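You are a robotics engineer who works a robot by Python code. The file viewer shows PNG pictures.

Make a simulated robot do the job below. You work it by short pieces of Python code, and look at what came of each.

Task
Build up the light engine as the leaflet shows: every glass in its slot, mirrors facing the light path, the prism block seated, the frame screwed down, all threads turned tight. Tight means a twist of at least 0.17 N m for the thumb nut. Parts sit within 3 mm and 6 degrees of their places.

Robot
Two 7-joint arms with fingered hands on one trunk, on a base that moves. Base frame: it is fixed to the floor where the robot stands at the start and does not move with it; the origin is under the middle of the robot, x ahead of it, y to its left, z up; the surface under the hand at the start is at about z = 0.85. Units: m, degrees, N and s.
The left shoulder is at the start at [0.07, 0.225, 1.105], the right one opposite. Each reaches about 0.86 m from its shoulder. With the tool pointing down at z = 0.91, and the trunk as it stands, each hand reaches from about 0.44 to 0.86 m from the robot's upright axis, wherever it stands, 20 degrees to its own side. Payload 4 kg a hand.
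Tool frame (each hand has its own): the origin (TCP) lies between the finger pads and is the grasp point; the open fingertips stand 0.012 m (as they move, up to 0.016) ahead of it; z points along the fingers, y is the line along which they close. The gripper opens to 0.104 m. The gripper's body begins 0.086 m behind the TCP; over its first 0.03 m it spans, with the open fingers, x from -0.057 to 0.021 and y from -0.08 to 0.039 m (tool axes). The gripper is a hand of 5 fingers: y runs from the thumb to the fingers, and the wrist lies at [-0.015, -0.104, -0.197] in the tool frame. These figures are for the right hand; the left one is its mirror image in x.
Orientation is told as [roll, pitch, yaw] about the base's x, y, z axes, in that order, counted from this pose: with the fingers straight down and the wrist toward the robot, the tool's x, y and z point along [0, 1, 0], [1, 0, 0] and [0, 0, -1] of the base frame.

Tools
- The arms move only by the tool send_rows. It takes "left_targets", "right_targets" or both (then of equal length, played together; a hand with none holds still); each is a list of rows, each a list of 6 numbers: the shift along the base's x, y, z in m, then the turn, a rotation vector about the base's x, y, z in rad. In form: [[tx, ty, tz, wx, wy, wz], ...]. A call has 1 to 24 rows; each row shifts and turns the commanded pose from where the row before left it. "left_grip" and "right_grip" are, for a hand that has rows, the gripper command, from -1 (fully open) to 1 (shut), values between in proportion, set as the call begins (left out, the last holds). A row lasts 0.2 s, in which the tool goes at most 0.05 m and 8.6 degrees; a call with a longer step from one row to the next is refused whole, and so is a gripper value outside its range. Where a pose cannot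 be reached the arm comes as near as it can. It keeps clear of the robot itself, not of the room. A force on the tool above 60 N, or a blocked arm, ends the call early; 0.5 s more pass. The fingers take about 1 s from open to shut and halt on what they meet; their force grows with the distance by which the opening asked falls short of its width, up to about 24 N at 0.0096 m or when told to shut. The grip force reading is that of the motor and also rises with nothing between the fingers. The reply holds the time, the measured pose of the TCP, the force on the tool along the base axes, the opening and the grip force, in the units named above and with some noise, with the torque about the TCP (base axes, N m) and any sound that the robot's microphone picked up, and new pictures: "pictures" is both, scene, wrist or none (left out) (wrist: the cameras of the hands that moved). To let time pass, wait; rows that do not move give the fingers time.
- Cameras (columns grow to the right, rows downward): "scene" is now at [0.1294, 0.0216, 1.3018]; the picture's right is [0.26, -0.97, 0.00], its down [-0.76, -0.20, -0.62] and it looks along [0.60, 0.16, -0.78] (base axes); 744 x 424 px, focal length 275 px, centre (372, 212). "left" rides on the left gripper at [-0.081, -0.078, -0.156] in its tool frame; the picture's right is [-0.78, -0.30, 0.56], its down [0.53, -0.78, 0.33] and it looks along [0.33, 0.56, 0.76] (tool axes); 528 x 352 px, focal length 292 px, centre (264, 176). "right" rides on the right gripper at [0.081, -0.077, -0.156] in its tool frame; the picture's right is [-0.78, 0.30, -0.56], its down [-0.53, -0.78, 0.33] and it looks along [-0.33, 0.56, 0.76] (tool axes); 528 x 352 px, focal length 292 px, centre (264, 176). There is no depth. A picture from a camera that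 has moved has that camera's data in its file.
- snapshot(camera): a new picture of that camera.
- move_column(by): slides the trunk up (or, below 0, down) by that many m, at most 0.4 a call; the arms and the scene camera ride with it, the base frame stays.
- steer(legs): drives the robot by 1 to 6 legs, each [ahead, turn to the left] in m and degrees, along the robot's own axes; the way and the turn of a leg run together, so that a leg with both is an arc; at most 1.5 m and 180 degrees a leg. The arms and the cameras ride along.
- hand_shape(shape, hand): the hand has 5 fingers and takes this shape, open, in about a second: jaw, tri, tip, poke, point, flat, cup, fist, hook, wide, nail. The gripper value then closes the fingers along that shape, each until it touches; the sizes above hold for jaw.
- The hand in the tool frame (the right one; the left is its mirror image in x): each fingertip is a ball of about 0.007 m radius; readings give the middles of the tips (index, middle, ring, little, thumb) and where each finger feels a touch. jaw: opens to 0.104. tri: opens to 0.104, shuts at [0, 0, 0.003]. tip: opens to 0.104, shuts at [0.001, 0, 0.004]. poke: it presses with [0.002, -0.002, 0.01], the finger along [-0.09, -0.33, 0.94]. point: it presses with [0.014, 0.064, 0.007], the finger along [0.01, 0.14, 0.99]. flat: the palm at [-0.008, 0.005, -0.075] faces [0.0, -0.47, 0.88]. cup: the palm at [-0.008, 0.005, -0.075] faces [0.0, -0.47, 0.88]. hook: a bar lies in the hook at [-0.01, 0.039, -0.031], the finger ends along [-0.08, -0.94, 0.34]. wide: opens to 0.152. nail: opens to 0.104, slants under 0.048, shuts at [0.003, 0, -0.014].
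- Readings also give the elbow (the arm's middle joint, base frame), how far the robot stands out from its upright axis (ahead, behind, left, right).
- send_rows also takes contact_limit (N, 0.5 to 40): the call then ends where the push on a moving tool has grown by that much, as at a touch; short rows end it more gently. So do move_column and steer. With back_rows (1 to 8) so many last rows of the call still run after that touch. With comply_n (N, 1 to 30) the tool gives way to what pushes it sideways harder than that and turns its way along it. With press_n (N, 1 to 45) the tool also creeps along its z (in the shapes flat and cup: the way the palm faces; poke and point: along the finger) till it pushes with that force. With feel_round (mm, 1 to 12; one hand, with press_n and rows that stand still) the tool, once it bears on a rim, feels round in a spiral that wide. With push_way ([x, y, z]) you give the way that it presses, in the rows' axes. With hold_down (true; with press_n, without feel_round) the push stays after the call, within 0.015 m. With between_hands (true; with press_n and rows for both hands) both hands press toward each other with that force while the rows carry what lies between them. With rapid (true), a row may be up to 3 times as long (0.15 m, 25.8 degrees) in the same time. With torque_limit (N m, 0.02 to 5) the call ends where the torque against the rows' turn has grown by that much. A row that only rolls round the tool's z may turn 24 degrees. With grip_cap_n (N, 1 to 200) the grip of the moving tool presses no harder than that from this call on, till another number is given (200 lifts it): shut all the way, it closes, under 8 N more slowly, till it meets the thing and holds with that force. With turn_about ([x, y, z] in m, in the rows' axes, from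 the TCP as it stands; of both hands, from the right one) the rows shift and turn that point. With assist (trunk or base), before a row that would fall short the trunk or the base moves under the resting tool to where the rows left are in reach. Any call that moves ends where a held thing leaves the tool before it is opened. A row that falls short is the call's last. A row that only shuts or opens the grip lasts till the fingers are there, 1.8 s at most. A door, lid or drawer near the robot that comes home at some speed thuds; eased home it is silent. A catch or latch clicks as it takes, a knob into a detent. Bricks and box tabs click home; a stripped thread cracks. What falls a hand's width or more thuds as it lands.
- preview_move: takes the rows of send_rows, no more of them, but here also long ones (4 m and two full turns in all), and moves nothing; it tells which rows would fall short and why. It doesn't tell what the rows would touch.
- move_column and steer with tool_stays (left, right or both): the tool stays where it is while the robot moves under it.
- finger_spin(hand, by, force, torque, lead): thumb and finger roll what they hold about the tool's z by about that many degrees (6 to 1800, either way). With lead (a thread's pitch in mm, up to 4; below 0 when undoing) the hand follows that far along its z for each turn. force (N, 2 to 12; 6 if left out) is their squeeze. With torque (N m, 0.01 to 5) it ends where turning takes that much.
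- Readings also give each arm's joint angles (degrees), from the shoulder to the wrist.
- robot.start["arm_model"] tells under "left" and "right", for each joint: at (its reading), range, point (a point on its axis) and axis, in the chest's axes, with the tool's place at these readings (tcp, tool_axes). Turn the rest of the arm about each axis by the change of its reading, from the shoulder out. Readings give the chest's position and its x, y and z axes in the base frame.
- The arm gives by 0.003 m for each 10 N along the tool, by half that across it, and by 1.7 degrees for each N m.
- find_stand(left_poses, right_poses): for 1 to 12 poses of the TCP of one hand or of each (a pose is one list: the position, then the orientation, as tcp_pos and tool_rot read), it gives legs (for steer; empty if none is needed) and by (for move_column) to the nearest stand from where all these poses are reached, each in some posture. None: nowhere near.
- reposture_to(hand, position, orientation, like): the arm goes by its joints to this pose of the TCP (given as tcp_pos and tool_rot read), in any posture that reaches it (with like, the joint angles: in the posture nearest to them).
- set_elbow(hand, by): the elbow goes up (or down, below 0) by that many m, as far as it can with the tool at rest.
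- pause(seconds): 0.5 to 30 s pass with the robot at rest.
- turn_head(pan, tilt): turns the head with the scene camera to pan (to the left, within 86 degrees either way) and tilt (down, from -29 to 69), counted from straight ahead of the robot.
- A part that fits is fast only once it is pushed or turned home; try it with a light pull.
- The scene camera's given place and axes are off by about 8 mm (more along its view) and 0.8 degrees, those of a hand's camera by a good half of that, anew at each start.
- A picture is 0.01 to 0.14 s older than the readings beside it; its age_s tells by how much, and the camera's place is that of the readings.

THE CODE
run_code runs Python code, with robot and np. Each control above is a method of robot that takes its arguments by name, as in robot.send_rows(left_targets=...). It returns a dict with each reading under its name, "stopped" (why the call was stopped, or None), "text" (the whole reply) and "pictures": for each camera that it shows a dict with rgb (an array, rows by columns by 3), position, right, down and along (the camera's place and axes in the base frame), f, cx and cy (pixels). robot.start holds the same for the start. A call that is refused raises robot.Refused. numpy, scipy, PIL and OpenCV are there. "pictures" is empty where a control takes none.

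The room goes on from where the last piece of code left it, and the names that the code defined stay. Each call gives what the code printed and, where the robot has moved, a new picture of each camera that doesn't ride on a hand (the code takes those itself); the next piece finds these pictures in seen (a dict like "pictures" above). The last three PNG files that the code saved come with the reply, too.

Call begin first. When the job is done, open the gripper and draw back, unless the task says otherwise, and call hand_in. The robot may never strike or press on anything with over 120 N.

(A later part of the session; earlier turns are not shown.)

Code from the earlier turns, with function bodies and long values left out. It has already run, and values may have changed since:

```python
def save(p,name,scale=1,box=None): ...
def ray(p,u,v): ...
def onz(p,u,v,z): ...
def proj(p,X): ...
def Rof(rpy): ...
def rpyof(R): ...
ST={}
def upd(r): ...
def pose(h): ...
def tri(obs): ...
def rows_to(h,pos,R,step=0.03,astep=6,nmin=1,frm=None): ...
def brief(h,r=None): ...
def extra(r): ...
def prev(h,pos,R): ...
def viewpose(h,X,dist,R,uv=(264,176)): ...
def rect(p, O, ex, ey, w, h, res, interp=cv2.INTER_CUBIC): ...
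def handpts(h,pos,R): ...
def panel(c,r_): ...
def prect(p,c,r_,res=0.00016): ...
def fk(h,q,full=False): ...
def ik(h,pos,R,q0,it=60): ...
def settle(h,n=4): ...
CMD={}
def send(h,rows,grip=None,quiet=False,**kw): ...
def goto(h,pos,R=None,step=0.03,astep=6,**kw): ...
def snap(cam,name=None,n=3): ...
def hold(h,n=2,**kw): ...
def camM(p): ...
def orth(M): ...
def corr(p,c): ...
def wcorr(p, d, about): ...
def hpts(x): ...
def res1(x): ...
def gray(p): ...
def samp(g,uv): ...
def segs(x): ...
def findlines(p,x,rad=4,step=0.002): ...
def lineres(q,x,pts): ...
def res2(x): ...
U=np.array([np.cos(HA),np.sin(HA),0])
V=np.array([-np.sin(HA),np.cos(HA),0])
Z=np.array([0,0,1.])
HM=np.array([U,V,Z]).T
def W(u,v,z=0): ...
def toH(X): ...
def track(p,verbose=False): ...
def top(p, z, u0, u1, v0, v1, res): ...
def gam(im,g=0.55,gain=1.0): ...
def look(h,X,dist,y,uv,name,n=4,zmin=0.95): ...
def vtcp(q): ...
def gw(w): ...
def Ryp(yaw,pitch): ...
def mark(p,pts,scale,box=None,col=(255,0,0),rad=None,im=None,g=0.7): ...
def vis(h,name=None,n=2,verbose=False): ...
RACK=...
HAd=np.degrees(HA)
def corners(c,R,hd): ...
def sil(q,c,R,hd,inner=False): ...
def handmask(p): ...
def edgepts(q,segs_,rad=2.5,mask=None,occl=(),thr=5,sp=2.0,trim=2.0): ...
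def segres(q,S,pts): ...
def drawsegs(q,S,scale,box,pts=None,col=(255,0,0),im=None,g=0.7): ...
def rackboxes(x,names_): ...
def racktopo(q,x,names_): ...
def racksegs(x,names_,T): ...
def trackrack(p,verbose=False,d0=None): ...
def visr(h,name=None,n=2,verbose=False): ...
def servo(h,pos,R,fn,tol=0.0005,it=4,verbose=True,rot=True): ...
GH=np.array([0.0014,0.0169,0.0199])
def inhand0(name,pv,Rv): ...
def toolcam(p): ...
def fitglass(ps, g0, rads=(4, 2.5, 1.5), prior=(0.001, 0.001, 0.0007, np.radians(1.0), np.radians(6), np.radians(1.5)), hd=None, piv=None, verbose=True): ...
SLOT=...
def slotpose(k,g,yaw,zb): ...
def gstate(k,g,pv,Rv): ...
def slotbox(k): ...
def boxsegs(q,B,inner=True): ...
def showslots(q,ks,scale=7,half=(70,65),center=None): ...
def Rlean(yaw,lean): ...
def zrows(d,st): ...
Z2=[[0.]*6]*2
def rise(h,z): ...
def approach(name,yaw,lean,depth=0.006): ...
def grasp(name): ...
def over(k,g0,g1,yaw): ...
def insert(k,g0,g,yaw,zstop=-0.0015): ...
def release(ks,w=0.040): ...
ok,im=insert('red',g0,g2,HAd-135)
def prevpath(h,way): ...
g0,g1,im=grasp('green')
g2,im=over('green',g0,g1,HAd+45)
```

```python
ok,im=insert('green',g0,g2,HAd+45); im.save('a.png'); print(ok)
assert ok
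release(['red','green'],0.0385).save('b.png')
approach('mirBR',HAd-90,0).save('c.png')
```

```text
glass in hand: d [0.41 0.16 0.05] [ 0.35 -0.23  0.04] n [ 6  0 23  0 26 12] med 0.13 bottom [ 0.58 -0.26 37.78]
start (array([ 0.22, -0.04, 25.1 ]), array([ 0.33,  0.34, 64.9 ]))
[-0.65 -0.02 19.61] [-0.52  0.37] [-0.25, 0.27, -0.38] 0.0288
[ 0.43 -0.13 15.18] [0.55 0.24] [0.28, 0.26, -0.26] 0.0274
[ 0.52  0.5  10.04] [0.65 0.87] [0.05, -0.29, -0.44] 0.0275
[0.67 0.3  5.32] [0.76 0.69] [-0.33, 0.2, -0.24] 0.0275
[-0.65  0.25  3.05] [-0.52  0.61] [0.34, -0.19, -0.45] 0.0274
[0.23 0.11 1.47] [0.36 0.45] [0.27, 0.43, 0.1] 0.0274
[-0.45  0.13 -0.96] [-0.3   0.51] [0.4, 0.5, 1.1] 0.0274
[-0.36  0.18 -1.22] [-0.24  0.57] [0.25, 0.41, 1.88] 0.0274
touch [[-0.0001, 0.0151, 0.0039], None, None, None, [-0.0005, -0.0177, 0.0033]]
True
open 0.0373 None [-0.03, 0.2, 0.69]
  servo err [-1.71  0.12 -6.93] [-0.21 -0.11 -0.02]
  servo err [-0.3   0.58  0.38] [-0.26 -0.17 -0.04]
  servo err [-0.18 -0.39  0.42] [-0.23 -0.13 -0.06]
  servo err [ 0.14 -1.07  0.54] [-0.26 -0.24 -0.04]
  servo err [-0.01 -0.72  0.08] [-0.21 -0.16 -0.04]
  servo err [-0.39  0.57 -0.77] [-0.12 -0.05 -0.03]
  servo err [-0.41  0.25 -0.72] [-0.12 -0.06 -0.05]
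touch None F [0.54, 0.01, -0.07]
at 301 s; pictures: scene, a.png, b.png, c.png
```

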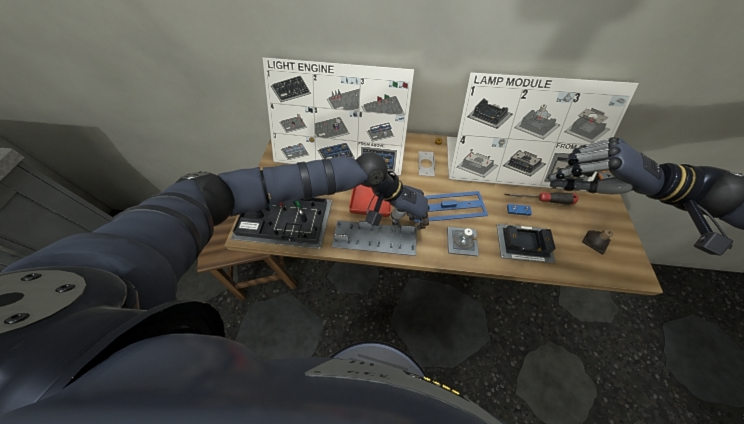

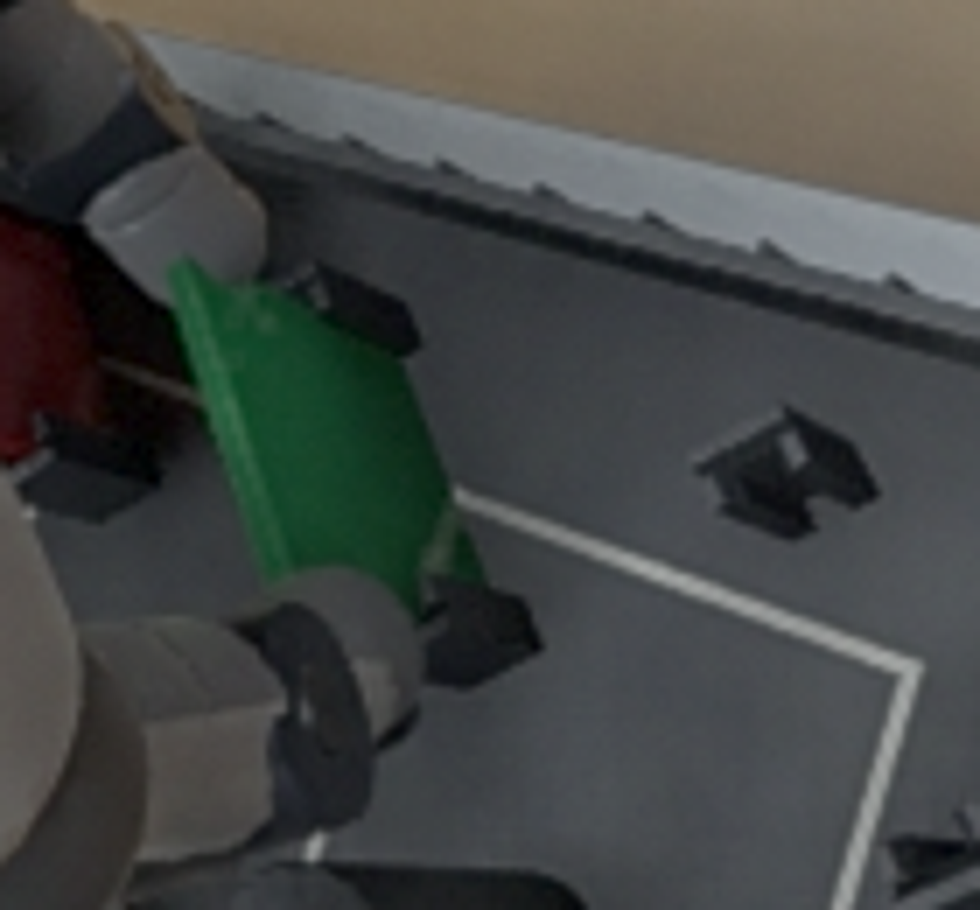

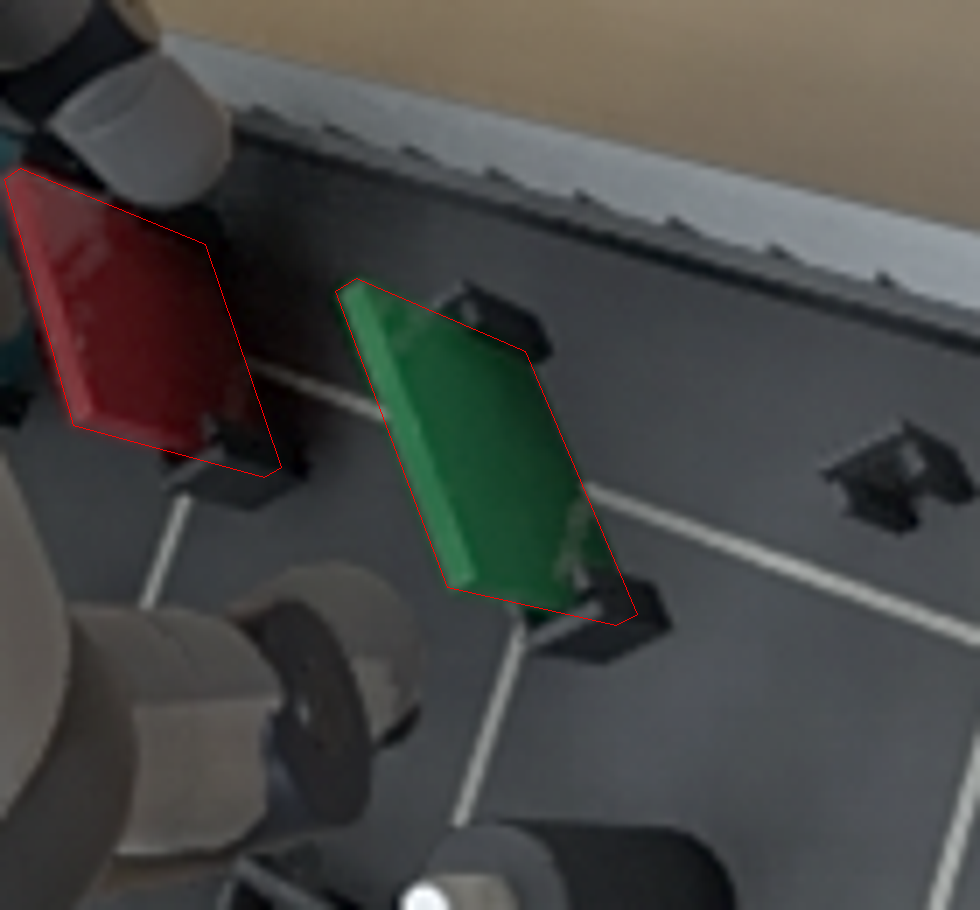

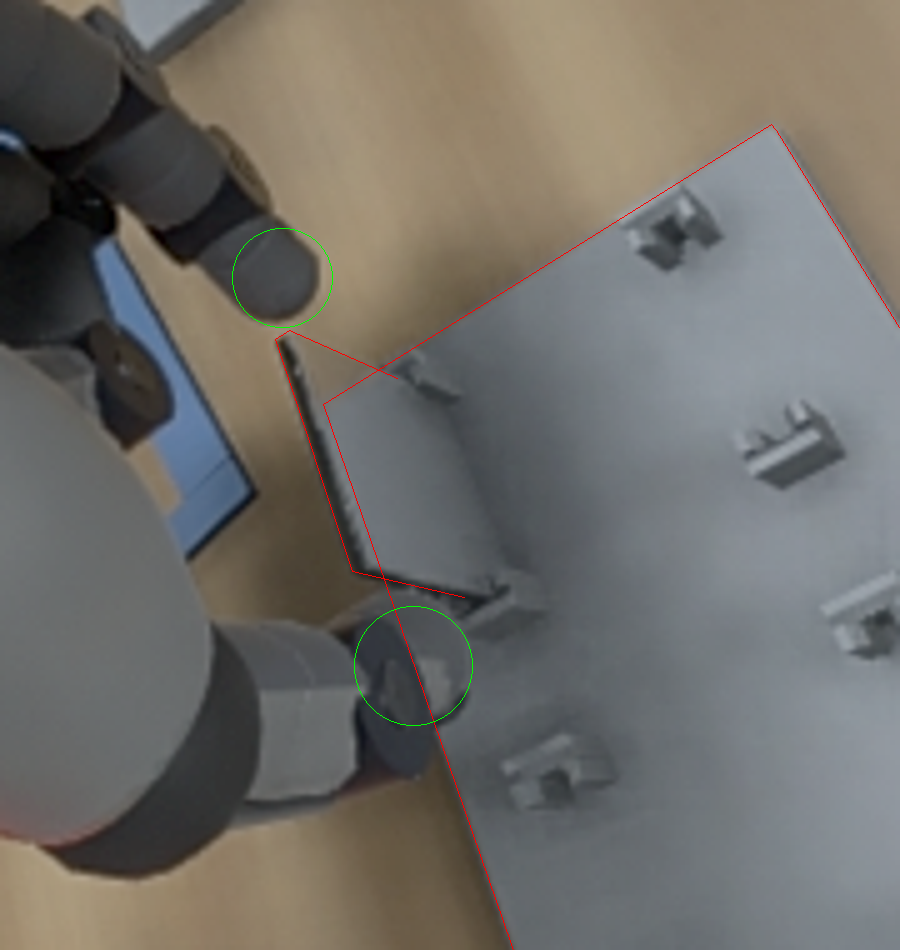

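```python
g0,g1,im=grasp('mirBR'); im.save('a.png')
g2,im=over('M1',g0,g1,HAd-135); im.save('b.png')
print('shiny normal in housing axes',(-CMD['left'][1][:,0])@HM)
```

```text
grip 0.0307 7.0 [[-0.0005, 0.0153, 0.0045], None, None, None, [-0.0002, -0.0185, 0.0026]] [0.13, 0.0, 0.21]
g0 [-0.2844 -0.4473 17.9767]
lifted 0.0307 7.1 [[0.0004, 0.0153, 0.0044], None, None, None, [-0.0003, -0.0184, 0.0024]] [0.05, -0.52, 0.5]
glass in hand: d [-0.3   1.72  0.05] [-0.03  0.17 -0.22] n [ 5  0 23  0 21  1] med 0.04 bottom [-0.59  1.32 37.93]
track [38 29 36 29 41] d [ 0.5765  1.1299 -0.1317] [ 0.0393  0.0016 -0.0234] med 0.022
glass in hand: d [-0.8  -0.01  0.19] [-0.03 -0.4  -1.61] n [ 6  0 23  0 18 13] med 0.05 bottom [-1.45 -0.4  38.07]
(array([ 2.08,  4.39, 43.08]), array([ 2.36,  4.13, 82.87])) [56.0, 45.1, -69.4, 66.6, 104.8, -89.2, -112.0]
shiny normal in housing axes [-0.7049  0.7093 -0.0023]
at 311 s; pictures: scene, a.png, b.png
```

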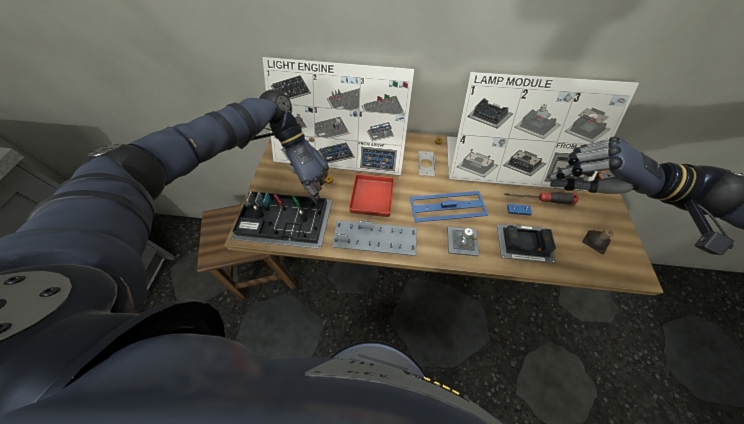

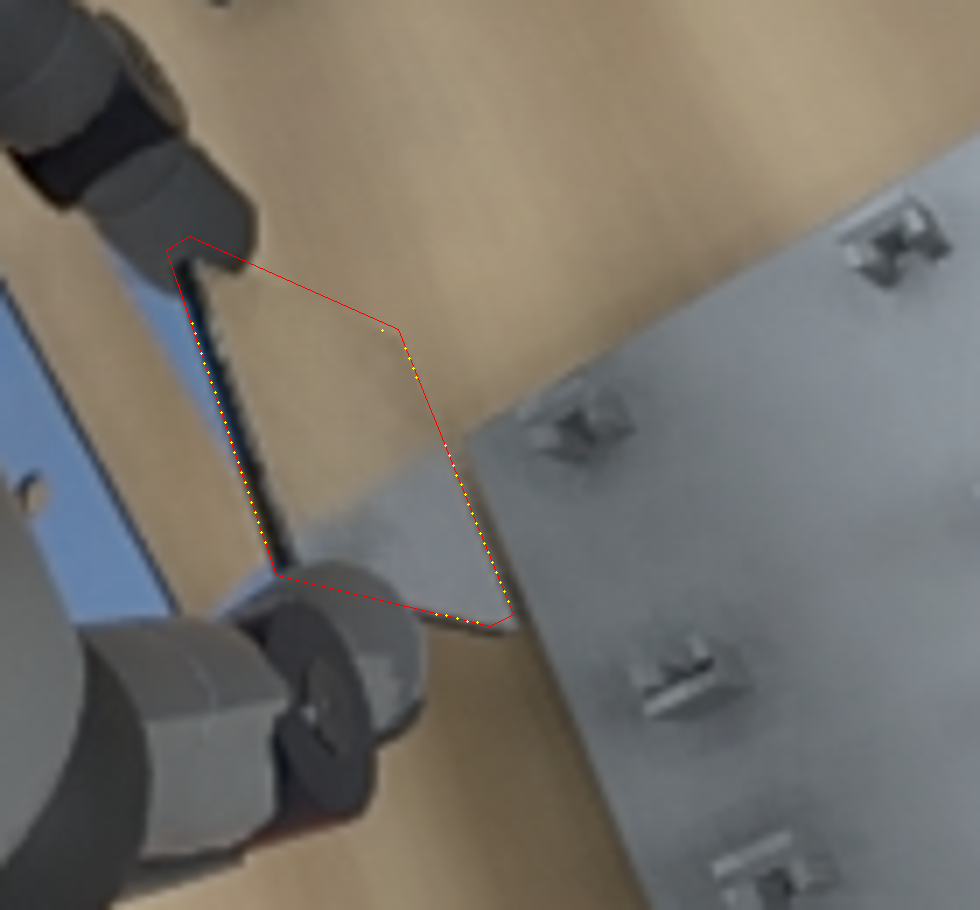

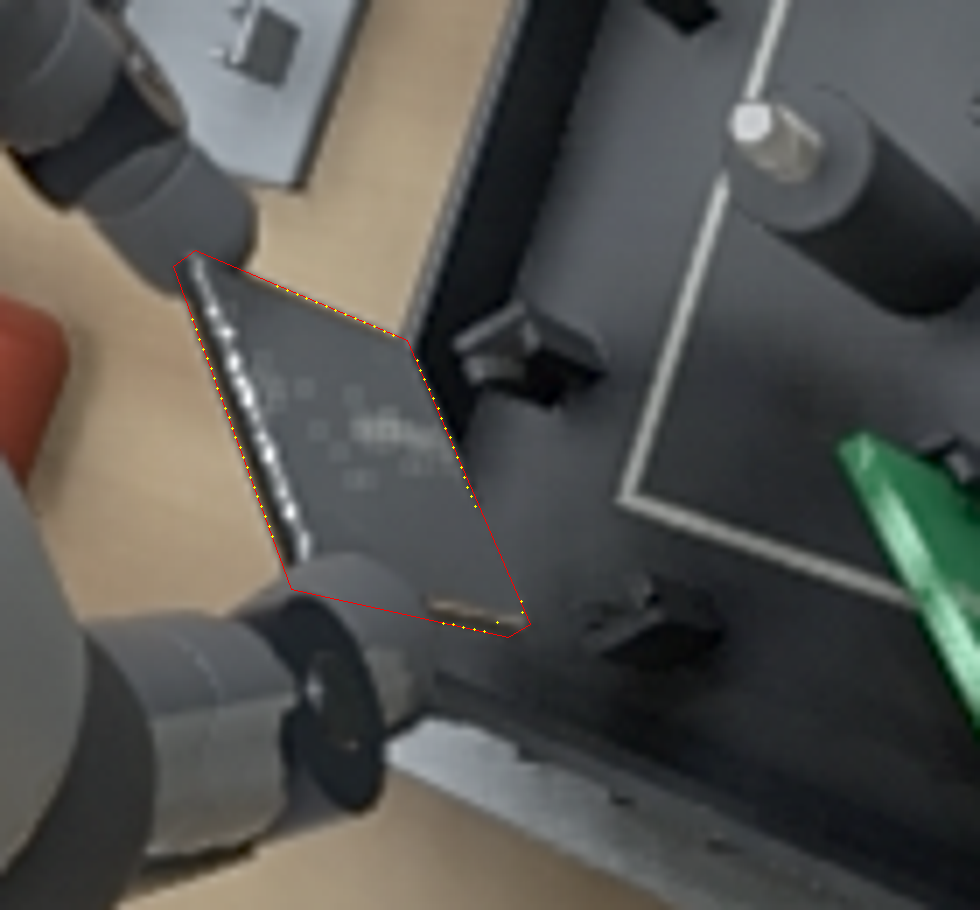

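```python
ok,im=insert('M1',g2,g2,HAd-135); im.save('a.png'); print(ok)
assert ok
release(['green','M1'],0.039).save('b.png')
approach('mirB2',HAd-90,0).save('c.png')
```

```text
glass in hand: d [0.04 0.01 0.05] [-0.22  0.1   0.17] n [ 5  0 23  0 27 13] med 0.05 bottom [-1.35 -0.26 38.12]
start (array([-0.16, -0.08, 24.26]), array([-0.23,  0.06, 64.05]))
[ 0.18 -0.53 18.6 ] [ 0.12 -0.38] [0.31, 0.23, -0.23] 0.0307
   | left_mean force: [0.61, 1.72, 3.08]
   | left_touch: [[0.0004, 0.0156, 0.0038], -, -, -, [-0.0005, -0.0182, 0.0025]]
   | right_mean force: [-0.8, 0.0, 0.03]
   | left joints allow a turn about the tool's z of: [80.0, -80.0]
   | stopped in row 4 (left hand): the force on the tool changed by as much as was asked; the commanded pose now lies on the row's line, as far along as the tool got
left t=316.6 p=[0.4411 0.288  0.9123] rot=[0.7, 0.1, -128.7] F=[-0.1, 0.6, -0.5] T=[-0.03, 0.0, -0.01] w=0.0306 gf=6.3 STOP:stopped in row 4 (left hand): the force on the tool changed by as much as was asked; the commanded pose now lies on the row's line, as far along as the tool got
[ 0.19 -0.51 15.2 ] [ 0.14 -0.36] [0.61, 1.72, 3.08] 0.0306
touch [[0.0004, 0.0156, 0.0038], None, None, None, [-0.0005, -0.0182, 0.0025]]
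False
Traceback (most recent call last):
  File "code47", line 3, in <module>
    assert ok
           ^^
AssertionError
at 317 s; pictures: scene, a.png
```

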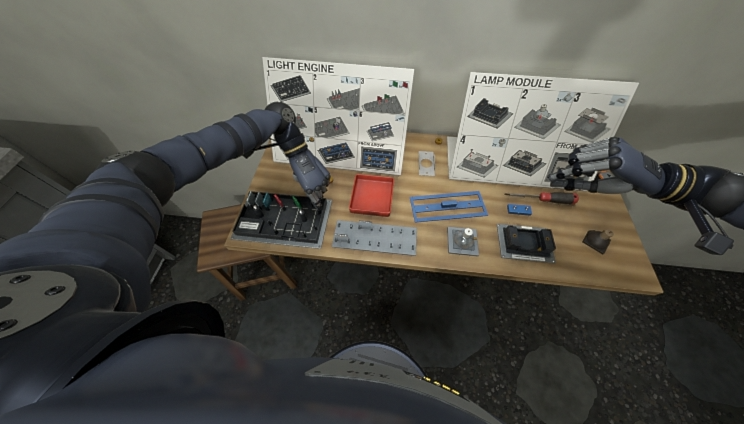

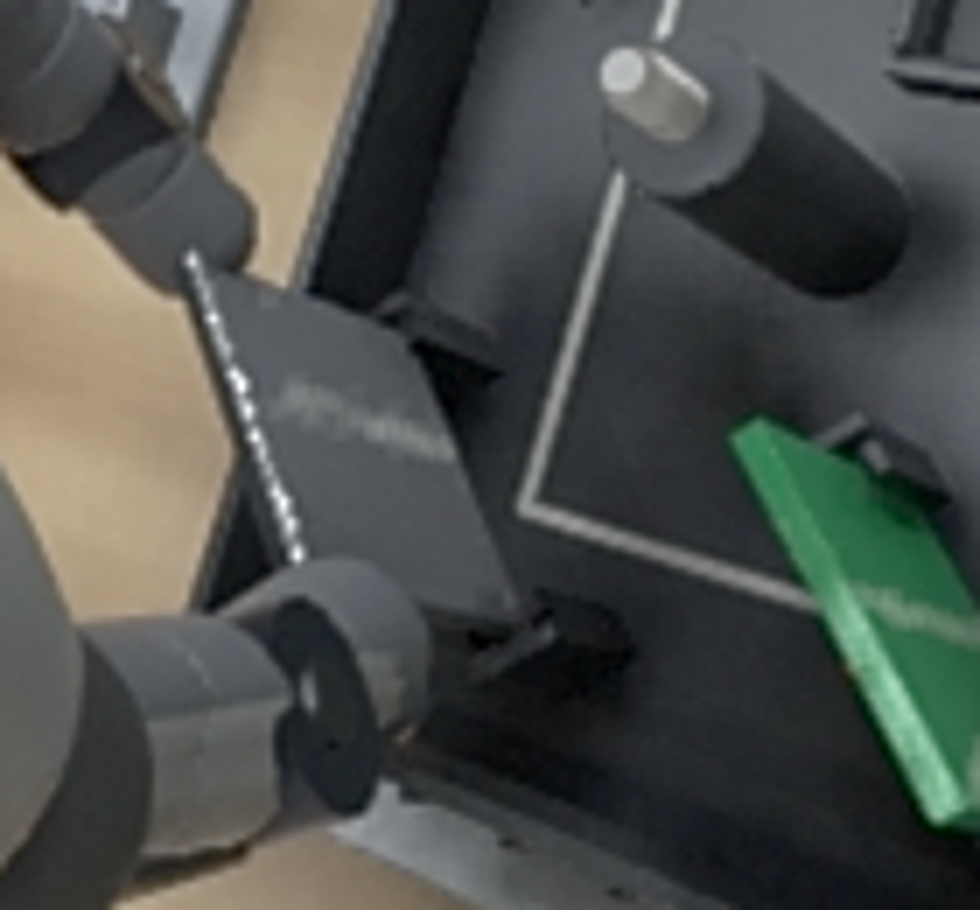

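```python
def descend(k,g,off=(0,0),zstop=-0.0015,fstop=1.2):
    u,v,a=SLOT[k]; ew=np.cos(np.radians(a))*U+np.sin(np.radians(a))*V; en=np.cross(ew,Z)
    q,pv,Rv=vis('left',n=1)
    for i in range(16):
        b=gstate(k,g,pv,Rv)[0]/1000; zb=b[2]
        d=0.002 if zb>0.012 else 0.004 if zb>0.006 else 0.002 if zb>0.001 else 0.001
        e=(off[0]-b[0])*en+(off[1]-b[1])*ew
        lat=0.6*e if np.linalg.norm(e)>0.0005 else 0*e
        n=2 if d>0.002 else 1
        r=send('left',[list(map(float,np.r_[lat[:2]/n,-d/n,0,0,0]))]*n+[[0.]*6]*3,contact_limit=3,quiet=True)
        q,pv,Rv=vis('left',n=1); F=np.array(ST['left_mean force']); b,t=gstate(k,g,pv,Rv); print(b,t[:2],np.array([F@en,F@ew,F[2]]).round(2),ST['left_grip_width'])
        if r['stopped'] or F[2]>fstop or b[2]<zstop*1000: break
    print('touch',r.get('left_touch'))
    return b[2]<1.5,mark(q,[],7,(230,170,370,300))
send('left',[[0,0,0.002,0,0,0]]+Z2,quiet=True)
q,pv,Rv=vis('left',None,3); g3,im=fitglass([q],g2); im.save('b.png'); print(gstate('M1',g3,pv,Rv))
ok,im=descend('M1',g3,(0,0.0004)); im.save('a.png'); print(ok)
```

```text
glass in hand: d [ 0.4   0.21 -0.1 ] [-0.28 -0.12  1.58] n [ 5  0 21  0 27 13] med 0.08 bottom [-1.11 -0.06 37.96]
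(array([ 0.09, -1.43, 18.23]), array([ 0.18, -1.28, 58.03]))
[ 0.78 -0.57 15.85] [ 0.89 -0.45] [ 0.04 -0.07 -0.12] 0.0306
[-0.04  0.29 13.49] [0.06 0.43] [-0.29  0.15  0.32] 0.0306
[ 0.04 -0.1  11.74] [0.14 0.02] [ 0.19 -0.24 -0.14] 0.0306
[0.5  0.78 8.12] [0.59 0.93] [-0.33 -0.4   0.22] 0.0303
[-0.46  0.68  3.67] [-0.38  0.85] [-0.11 -0.45 -0.01] 0.0303
[-0.25  0.59  2.14] [-0.16  0.76] [-0.28 -0.63  0.4 ] 0.0303
[-0.1   0.55  0.02] [-0.01  0.68] [-0.19 -0.74  0.13] 0.0303
[ 0.04  0.48 -0.8 ] [0.12 0.62] [-0.27  0.02  1.16] 0.0303
[ 0.07  0.44 -1.2 ] [0.15 0.57] [-0.26 -0.19  2.38] 0.0303
touch [[-0.0003, 0.0165, 0.0042], None, None, None, [0.0005, -0.0172, 0.0026]]
True
at 327 s; pictures: scene, b.png, a.png
```

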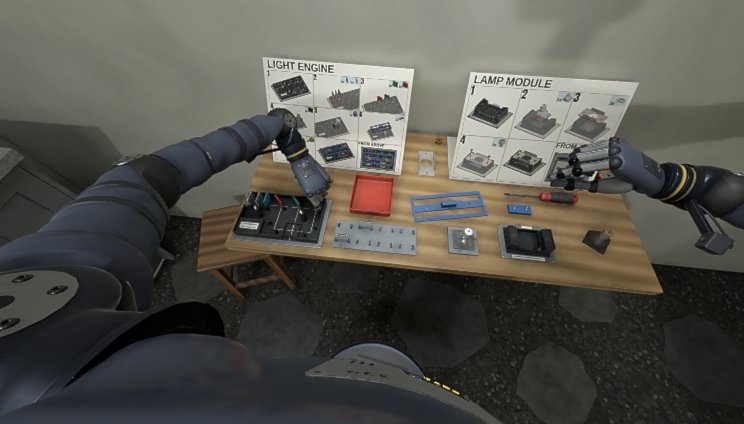

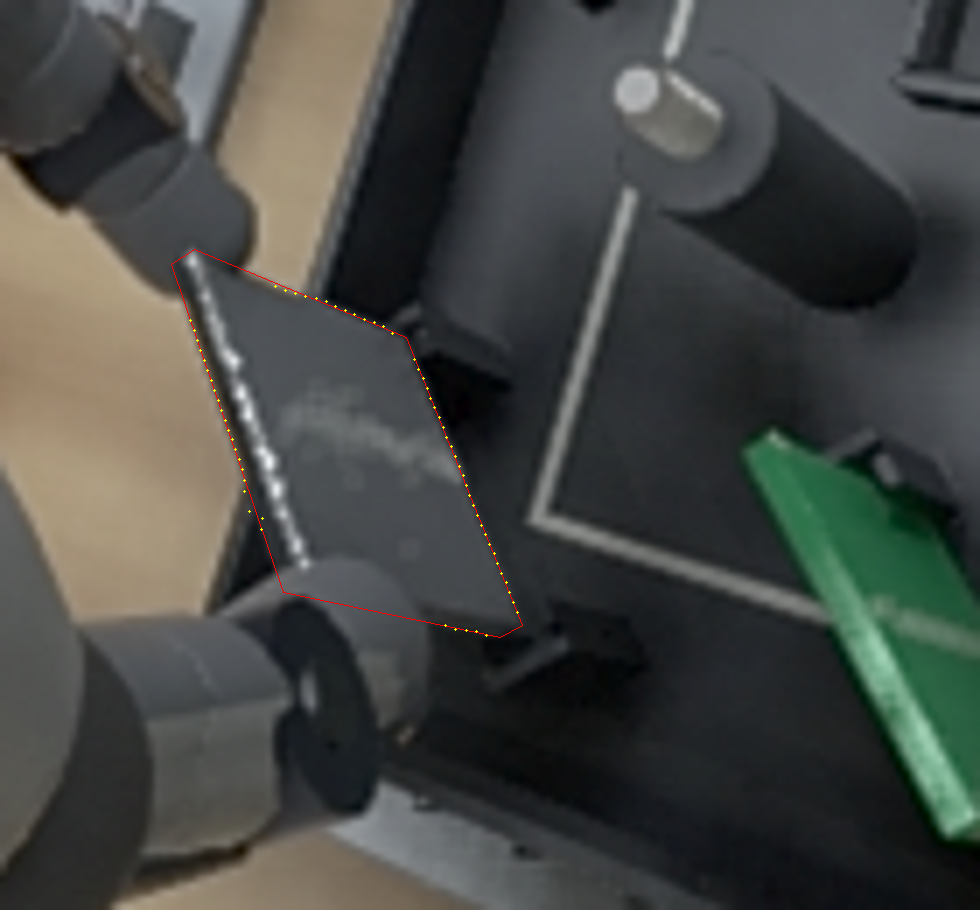

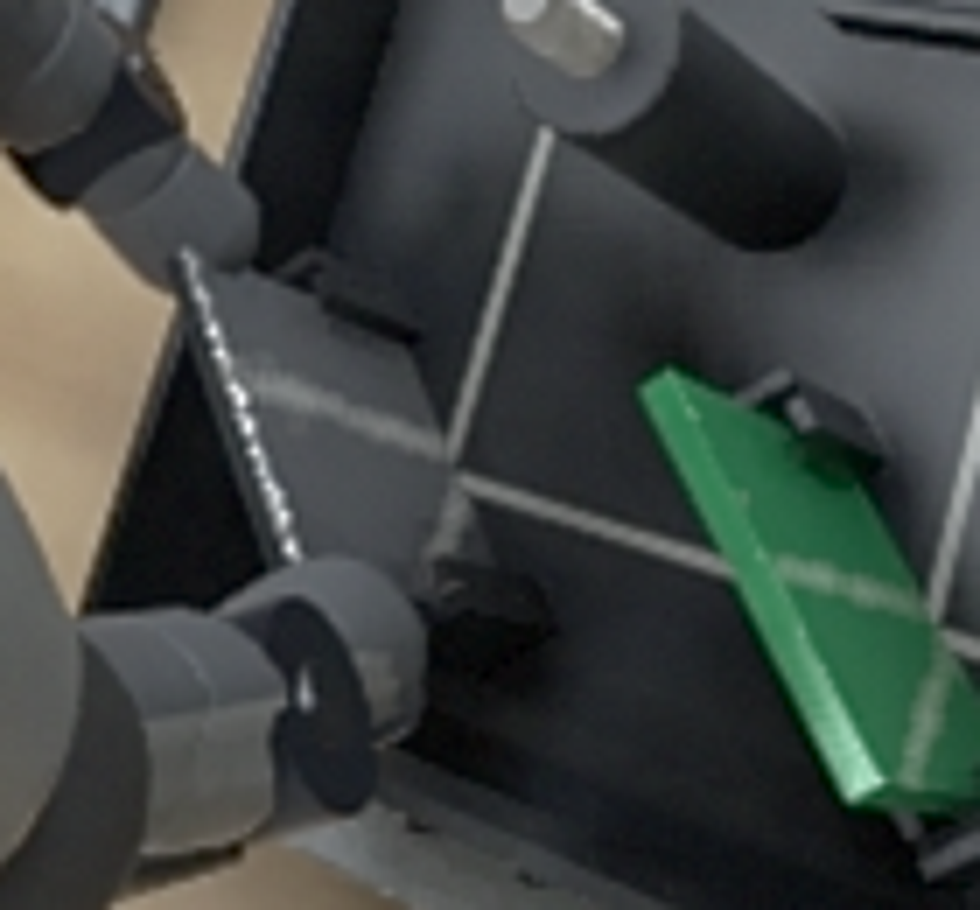

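```python
release(['green','M1'],0.039).save('b.png')
approach('mirB2',HAd-90,0).save('c.png')
g0,g1,im=grasp('mirB2')
g2,im=over('M2',g0,g0,HAd-225); im.save('a.png')
print('shiny normal in housing axes',(-CMD['left'][1][:,0])@HM)
```

```text
open 0.0394 None [-0.05, 0.02, 0.67]
  servo err [  0.96  -0.89 -11.14] [-0.37 -0.01 -0.18]
  servo err [ 0.39  0.56 -0.09] [ 0.13  0.04 -0.18]
  servo err [-0.31 -0.44 -0.07] [ 0.14  0.06 -0.14]
  servo err [-0.39 -0.54 -0.1 ] [ 0.12  0.07 -0.17]
  servo err [ 0.22  0.72 -0.  ] [ 0.03  0.06 -0.2 ]
  servo err [-1.24  0.82  0.74] [ 0.13  0.01 -0.13]
  servo err [ 0.98 -0.02 -0.44] [ 0.1   0.13 -0.14]
  servo err [ 0.03 -0.88 -0.26] [ 0.13  0.02 -0.17]
  servo err [ 0.04 -0.5   0.14] [ 0.12  0.05 -0.16]
touch None F [-0.16, 0.15, -0.17]
grip 0.031 7.3 [[-0.0005, 0.0161, 0.0038], None, None, None, [0.0005, -0.0176, 0.0018]] [0.11, -0.32, -0.11]
g0 [ 0.2142  0.235  17.2729]
lifted 0.029 6.7 [[0.0005, 0.0162, 0.0033], None, None, None, [0.0005, -0.0183, 0.0032]] [-0.4, 0.19, 0.01]
glass in hand: d [-0.49 -0.53  0.16] [-0.06  0.48 -0.11] n [ 5  0 22  0 27 12] med 0.05 bottom [-0.02 -0.32 37.33]
track [28 26 28 30 24] d [-0.0814  0.0272  1.1542] [0.0544 0.0051 0.0905] med 0.017
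glass in hand: d [ 0.31 -0.01  1.67] [ 0.11  0.08 -0.01] n [ 5  0 21  0 27 10] med 0.13 bottom [ 0.54  0.1  38.85]
(array([ 1.28,  0.01, 45.42]), array([ 1.17,  0.11, 85.22])) [75.3, 41.0, -106.3, 93.4, 88.6, -100.6, -161.4]
shiny normal in housing axes [ 0.7054  0.7088 -0.0013]
at 353 s; pictures: scene, b.png, c.png, a.png
```

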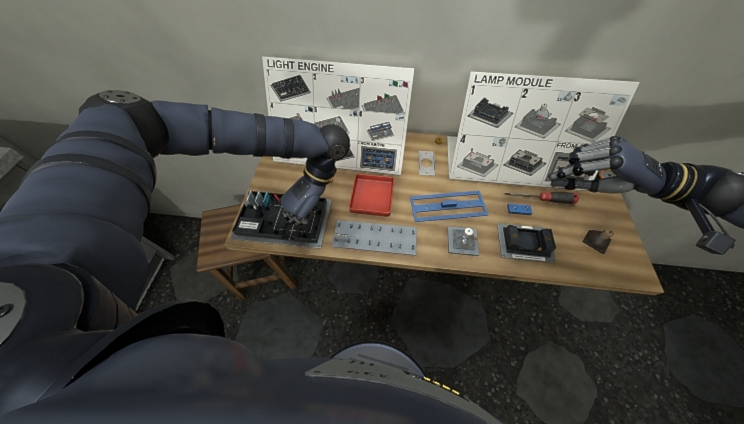

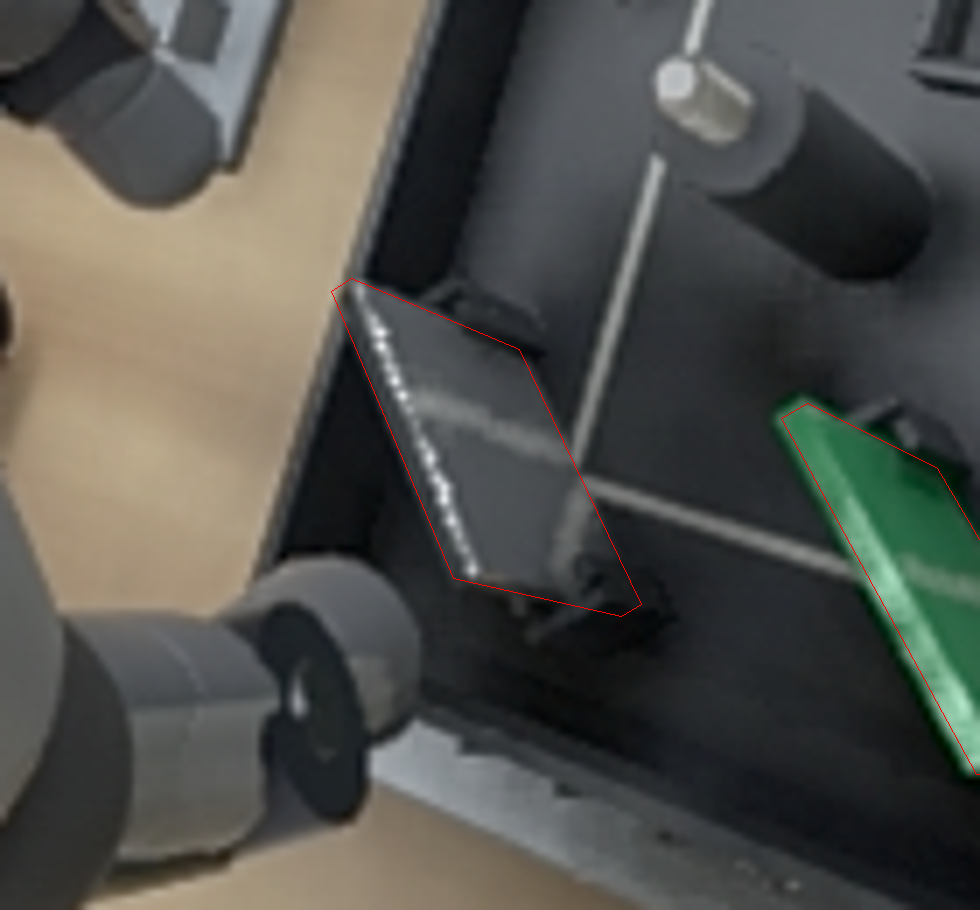

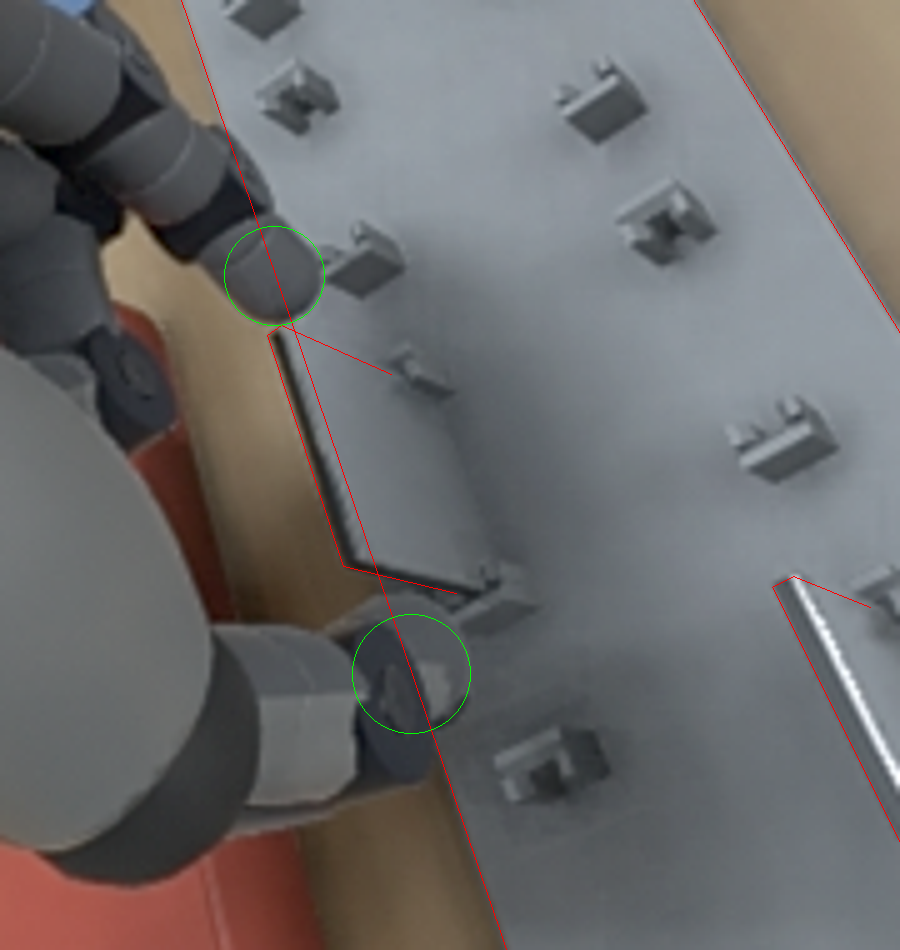

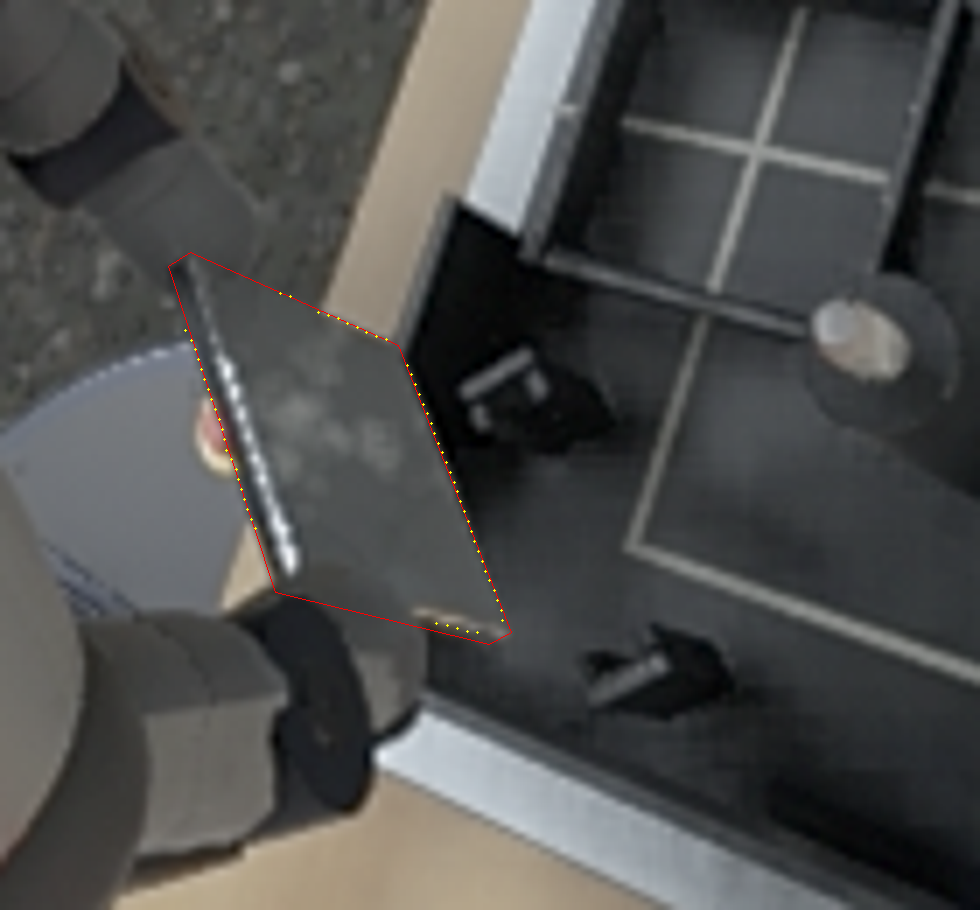

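```python
PT_=(0.001,0.0008,0.00015,np.radians(0.5),np.radians(4),np.radians(1.5))
def insert2(k,g0):
    u,v,a=SLOT[k]
    q,pv,Rv=vis('left',None,3); g,im=fitglass([q],g0,prior=PT_)
    tgt=lambda zb,g,Rv: W(u,v,zb)-Rv@(g[0]+g[1]@[0,0,-GH[2]])
    e=tgt(0.028,g,Rv)-pv; send('left',[list(map(float,np.r_[e/3,0,0,0]))]*3+Z2,quiet=True)
    q2,pv,Rv=vis('left',None,3); g,im=fitglass([q2],g0,prior=PT_)
    print('yaw of glass',np.degrees(np.arctan2(*((Rv@g[1][:,1])@HM)[[1,0]])))
    q,pv,Rv=servo('left',tgt(0.0215,g,Rv),Rv,vis,rot=False,verbose=False); b,t=gstate(k,g,pv,Rv); print('start',b,t); assert np.abs(b[:2]).max()<1.1
    im.save('fit.png')
    return g,*descend(k,g)
g,ok,im=insert2('M2',g0); im.save('a.png'); print(ok)
if ok: release(['M2'],0.039).save('b.png')
```

```text
glass in hand: d [ 0.3  -0.02  1.67] [ 0.04  0.09 -0.01] n [ 5  0 21  0 27 11] med 0.12 bottom [ 0.55  0.13 38.84]
glass in hand: d [-0.53 -0.17  0.01] [ 0.02  0.49 -0.09] n [ 5  0 22  0 27 12] med 0.11 bottom [-0.05 -0.01 37.18]
yaw of glass 134.9683733436249
start [-0.33 -0.26 21.77] [-0.72 -0.13 61.56]
[ 0.53 -0.82 19.56] [ 0.14 -0.69] [ 0.55 -0.23  0.72] 0.0291
[ 0.37 -0.42 18.37] [-0.02 -0.32] [ 0.02  0.06 -0.27] 0.0304
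[-0.15  0.5  16.48] [-0.55  0.61] [ 0.07 -0.39 -0.55] 0.0306
[-0.61 -0.06 13.86] [-0.99  0.07] [ 0.05 -0.02 -0.44] 0.0306
[ 0.25 -0.32 11.72] [-0.14 -0.22] [-0.27  0.46 -0.26] 0.0306
[-0.02 -0.13  7.34] [-0.41 -0.03] [-0.3   0.17 -0.16] 0.0306
[ 0.33 -0.1   3.78] [-0.07  0.02] [-0.19  0.6  -0.02] 0.0306
[0.17 0.08 1.65] [-0.22  0.22] [-0.14 -0.03 -0.49] 0.0306
[ 0.94 -0.11 -0.22] [0.57 0.02] [-0.35  0.64  0.67] 0.0306
[-0.4  -0.1  -0.69] [-0.79  0.04] [-0.34 -0.04  1.76] 0.0306
touch [[0.0003, 0.0173, 0.0042], None, None, None, [0.0006, -0.0169, 0.002]]
True
open 0.0399 None [0.01, -0.07, 0.29]
at 369 s; pictures: scene, fit.png, a.png, b.png
```

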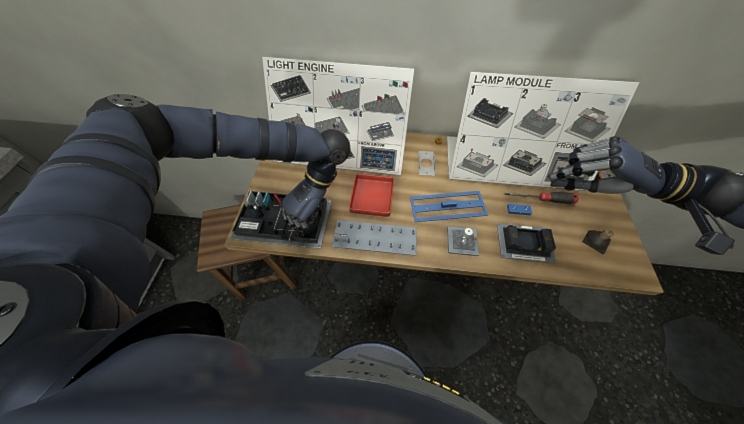

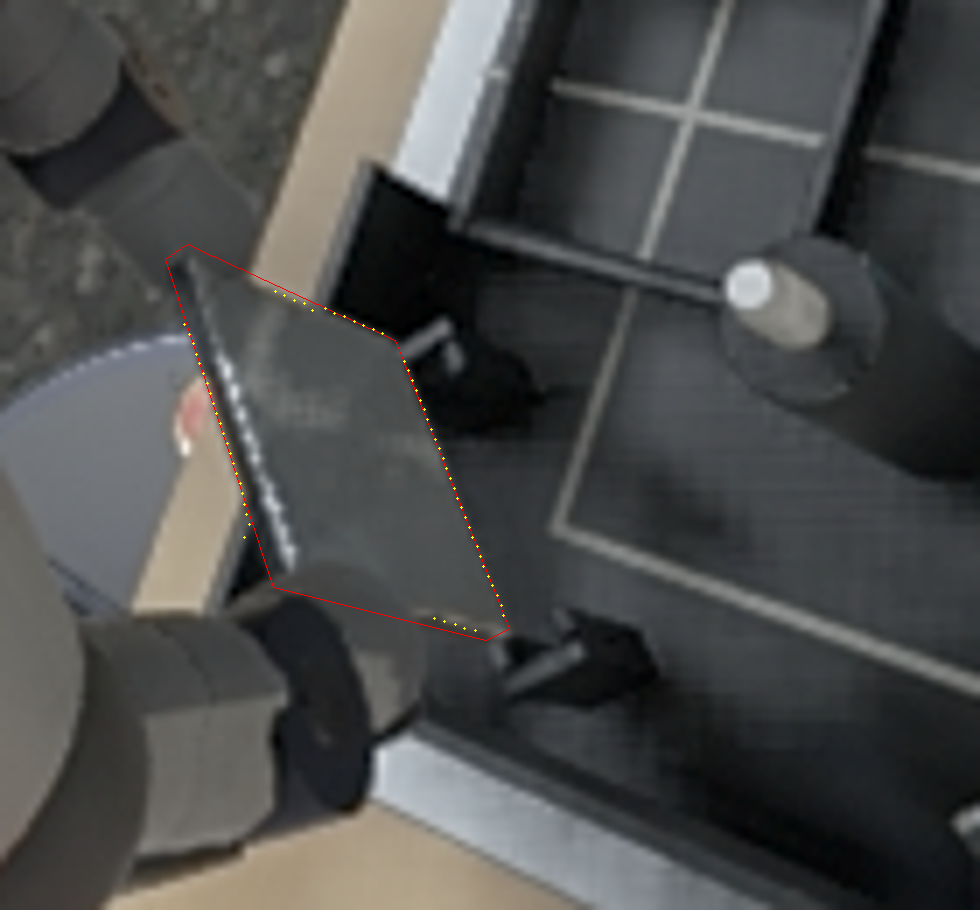

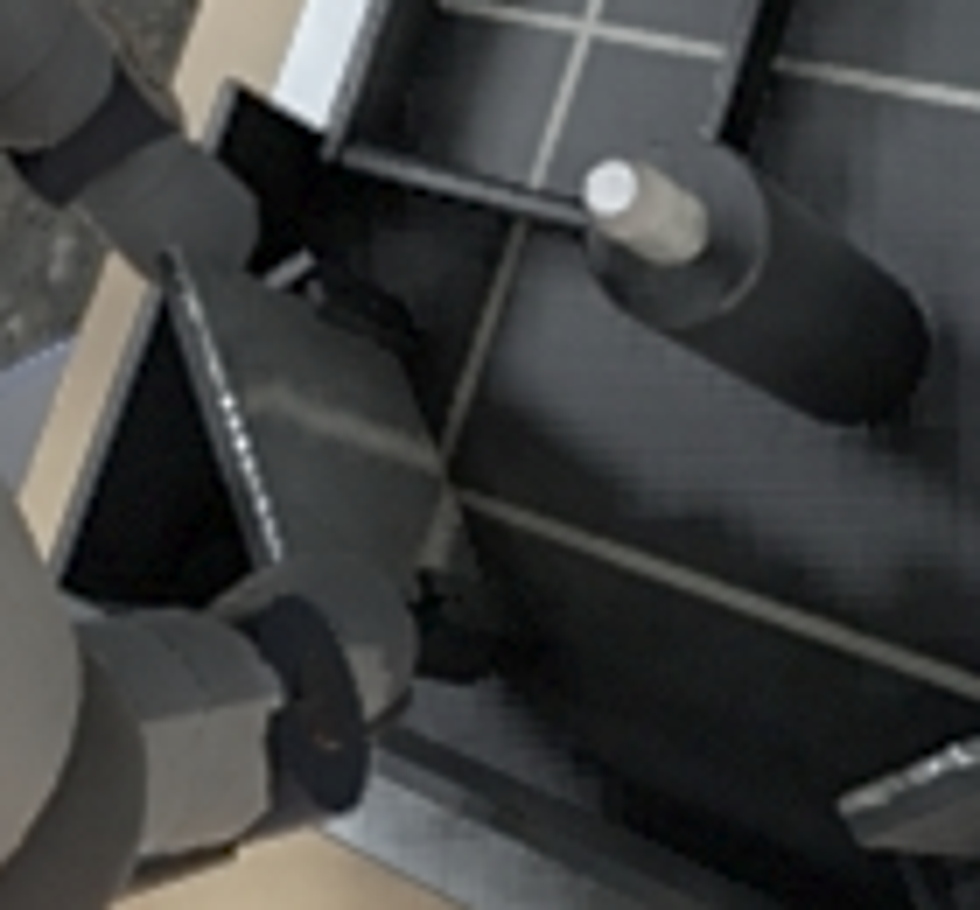

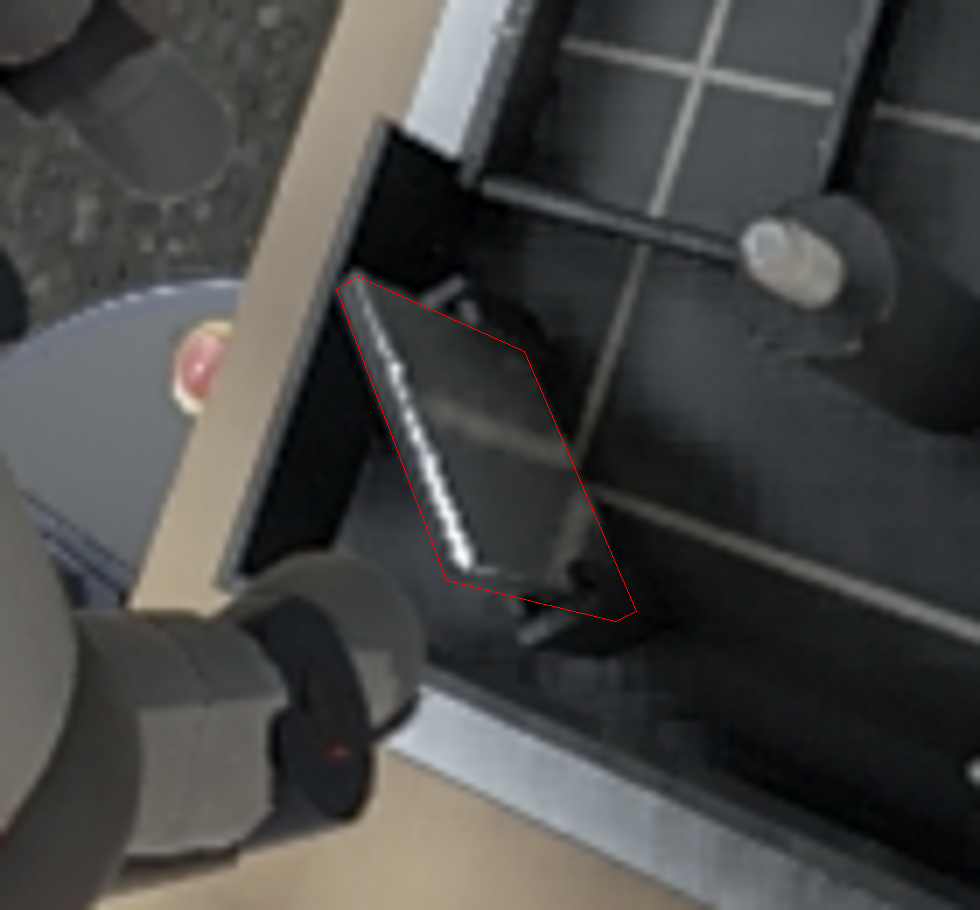

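```python
approach('mirF',HAd-90,0).save('c.png')
g0,g1,im=grasp('mirF')
g2,im=over('M3',g0,g0,HAd+45); im.save('a.png')
print('shiny normal in housing axes',(-CMD['left'][1][:,0])@HM)
```

```text
servo err [  0.72  -0.89 -11.28] [-0.36  0.22  0.26]
  servo err [0.03 0.52 1.15] [ 0.64 -0.92  0.38]
  servo err [0.17 0.44 0.81] [ 0.68 -0.93  0.42]
  servo err [-0.21 -0.55 -1.91] [ 0.3  -0.36  0.29]
  servo err [ 0.64 -0.37  0.34] [ 0.21 -0.3   0.26]
  servo err [-0.24  1.22  0.87] [ 0.37 -0.5   0.29]
  servo err [ 0.85 -0.41 -1.41] [-0.01 -0.13  0.15]
  servo err [ 0.44 -0.31  0.13] [ 0.14 -0.27  0.19]
touch None F [-0.24, -0.36, 0.02]
grip 0.0291 7.6 [[-0.0009, 0.0187, 0.0036], None, None, None, [-0.0001, -0.0162, 0.0034]] [-0.02, 0.28, 0.06]
g0 [ 0.2147  0.1975 16.2877]
lifted 0.0294 6.9 [[-0.0001, 0.0173, 0.0043], None, None, None, [0.0003, -0.0166, 0.003]] [-0.24, -0.04, -0.22]
glass in hand: d [-0.05  0.49  0.05] [0.05 0.34 1.29] n [ 4  0 23  0 27 12] med 0.04 bottom [ 0.45  0.55 36.24]
track [45 31 37 27 38] d [ 1.6758 -0.0018  0.4448] [ 0.0639 -0.0628 -0.0894] med 0.019
glass in hand: d [-0.51  0.61  0.01] [-0.15  0.13  0.71] n [ 0  0 20  0 27 12] med 0.08 bottom [-0.13  0.78 36.19]
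(array([ 0.19,  1.29, 46.77]), array([ 0.41,  1.06, 86.57])) [47.5, 72.6, -86.9, 123.4, 21.8, -83.1, 119.6]
shiny normal in housing axes [ 0.7048 -0.7094  0.0049]
at 394 s; pictures: scene, c.png, a.png
```

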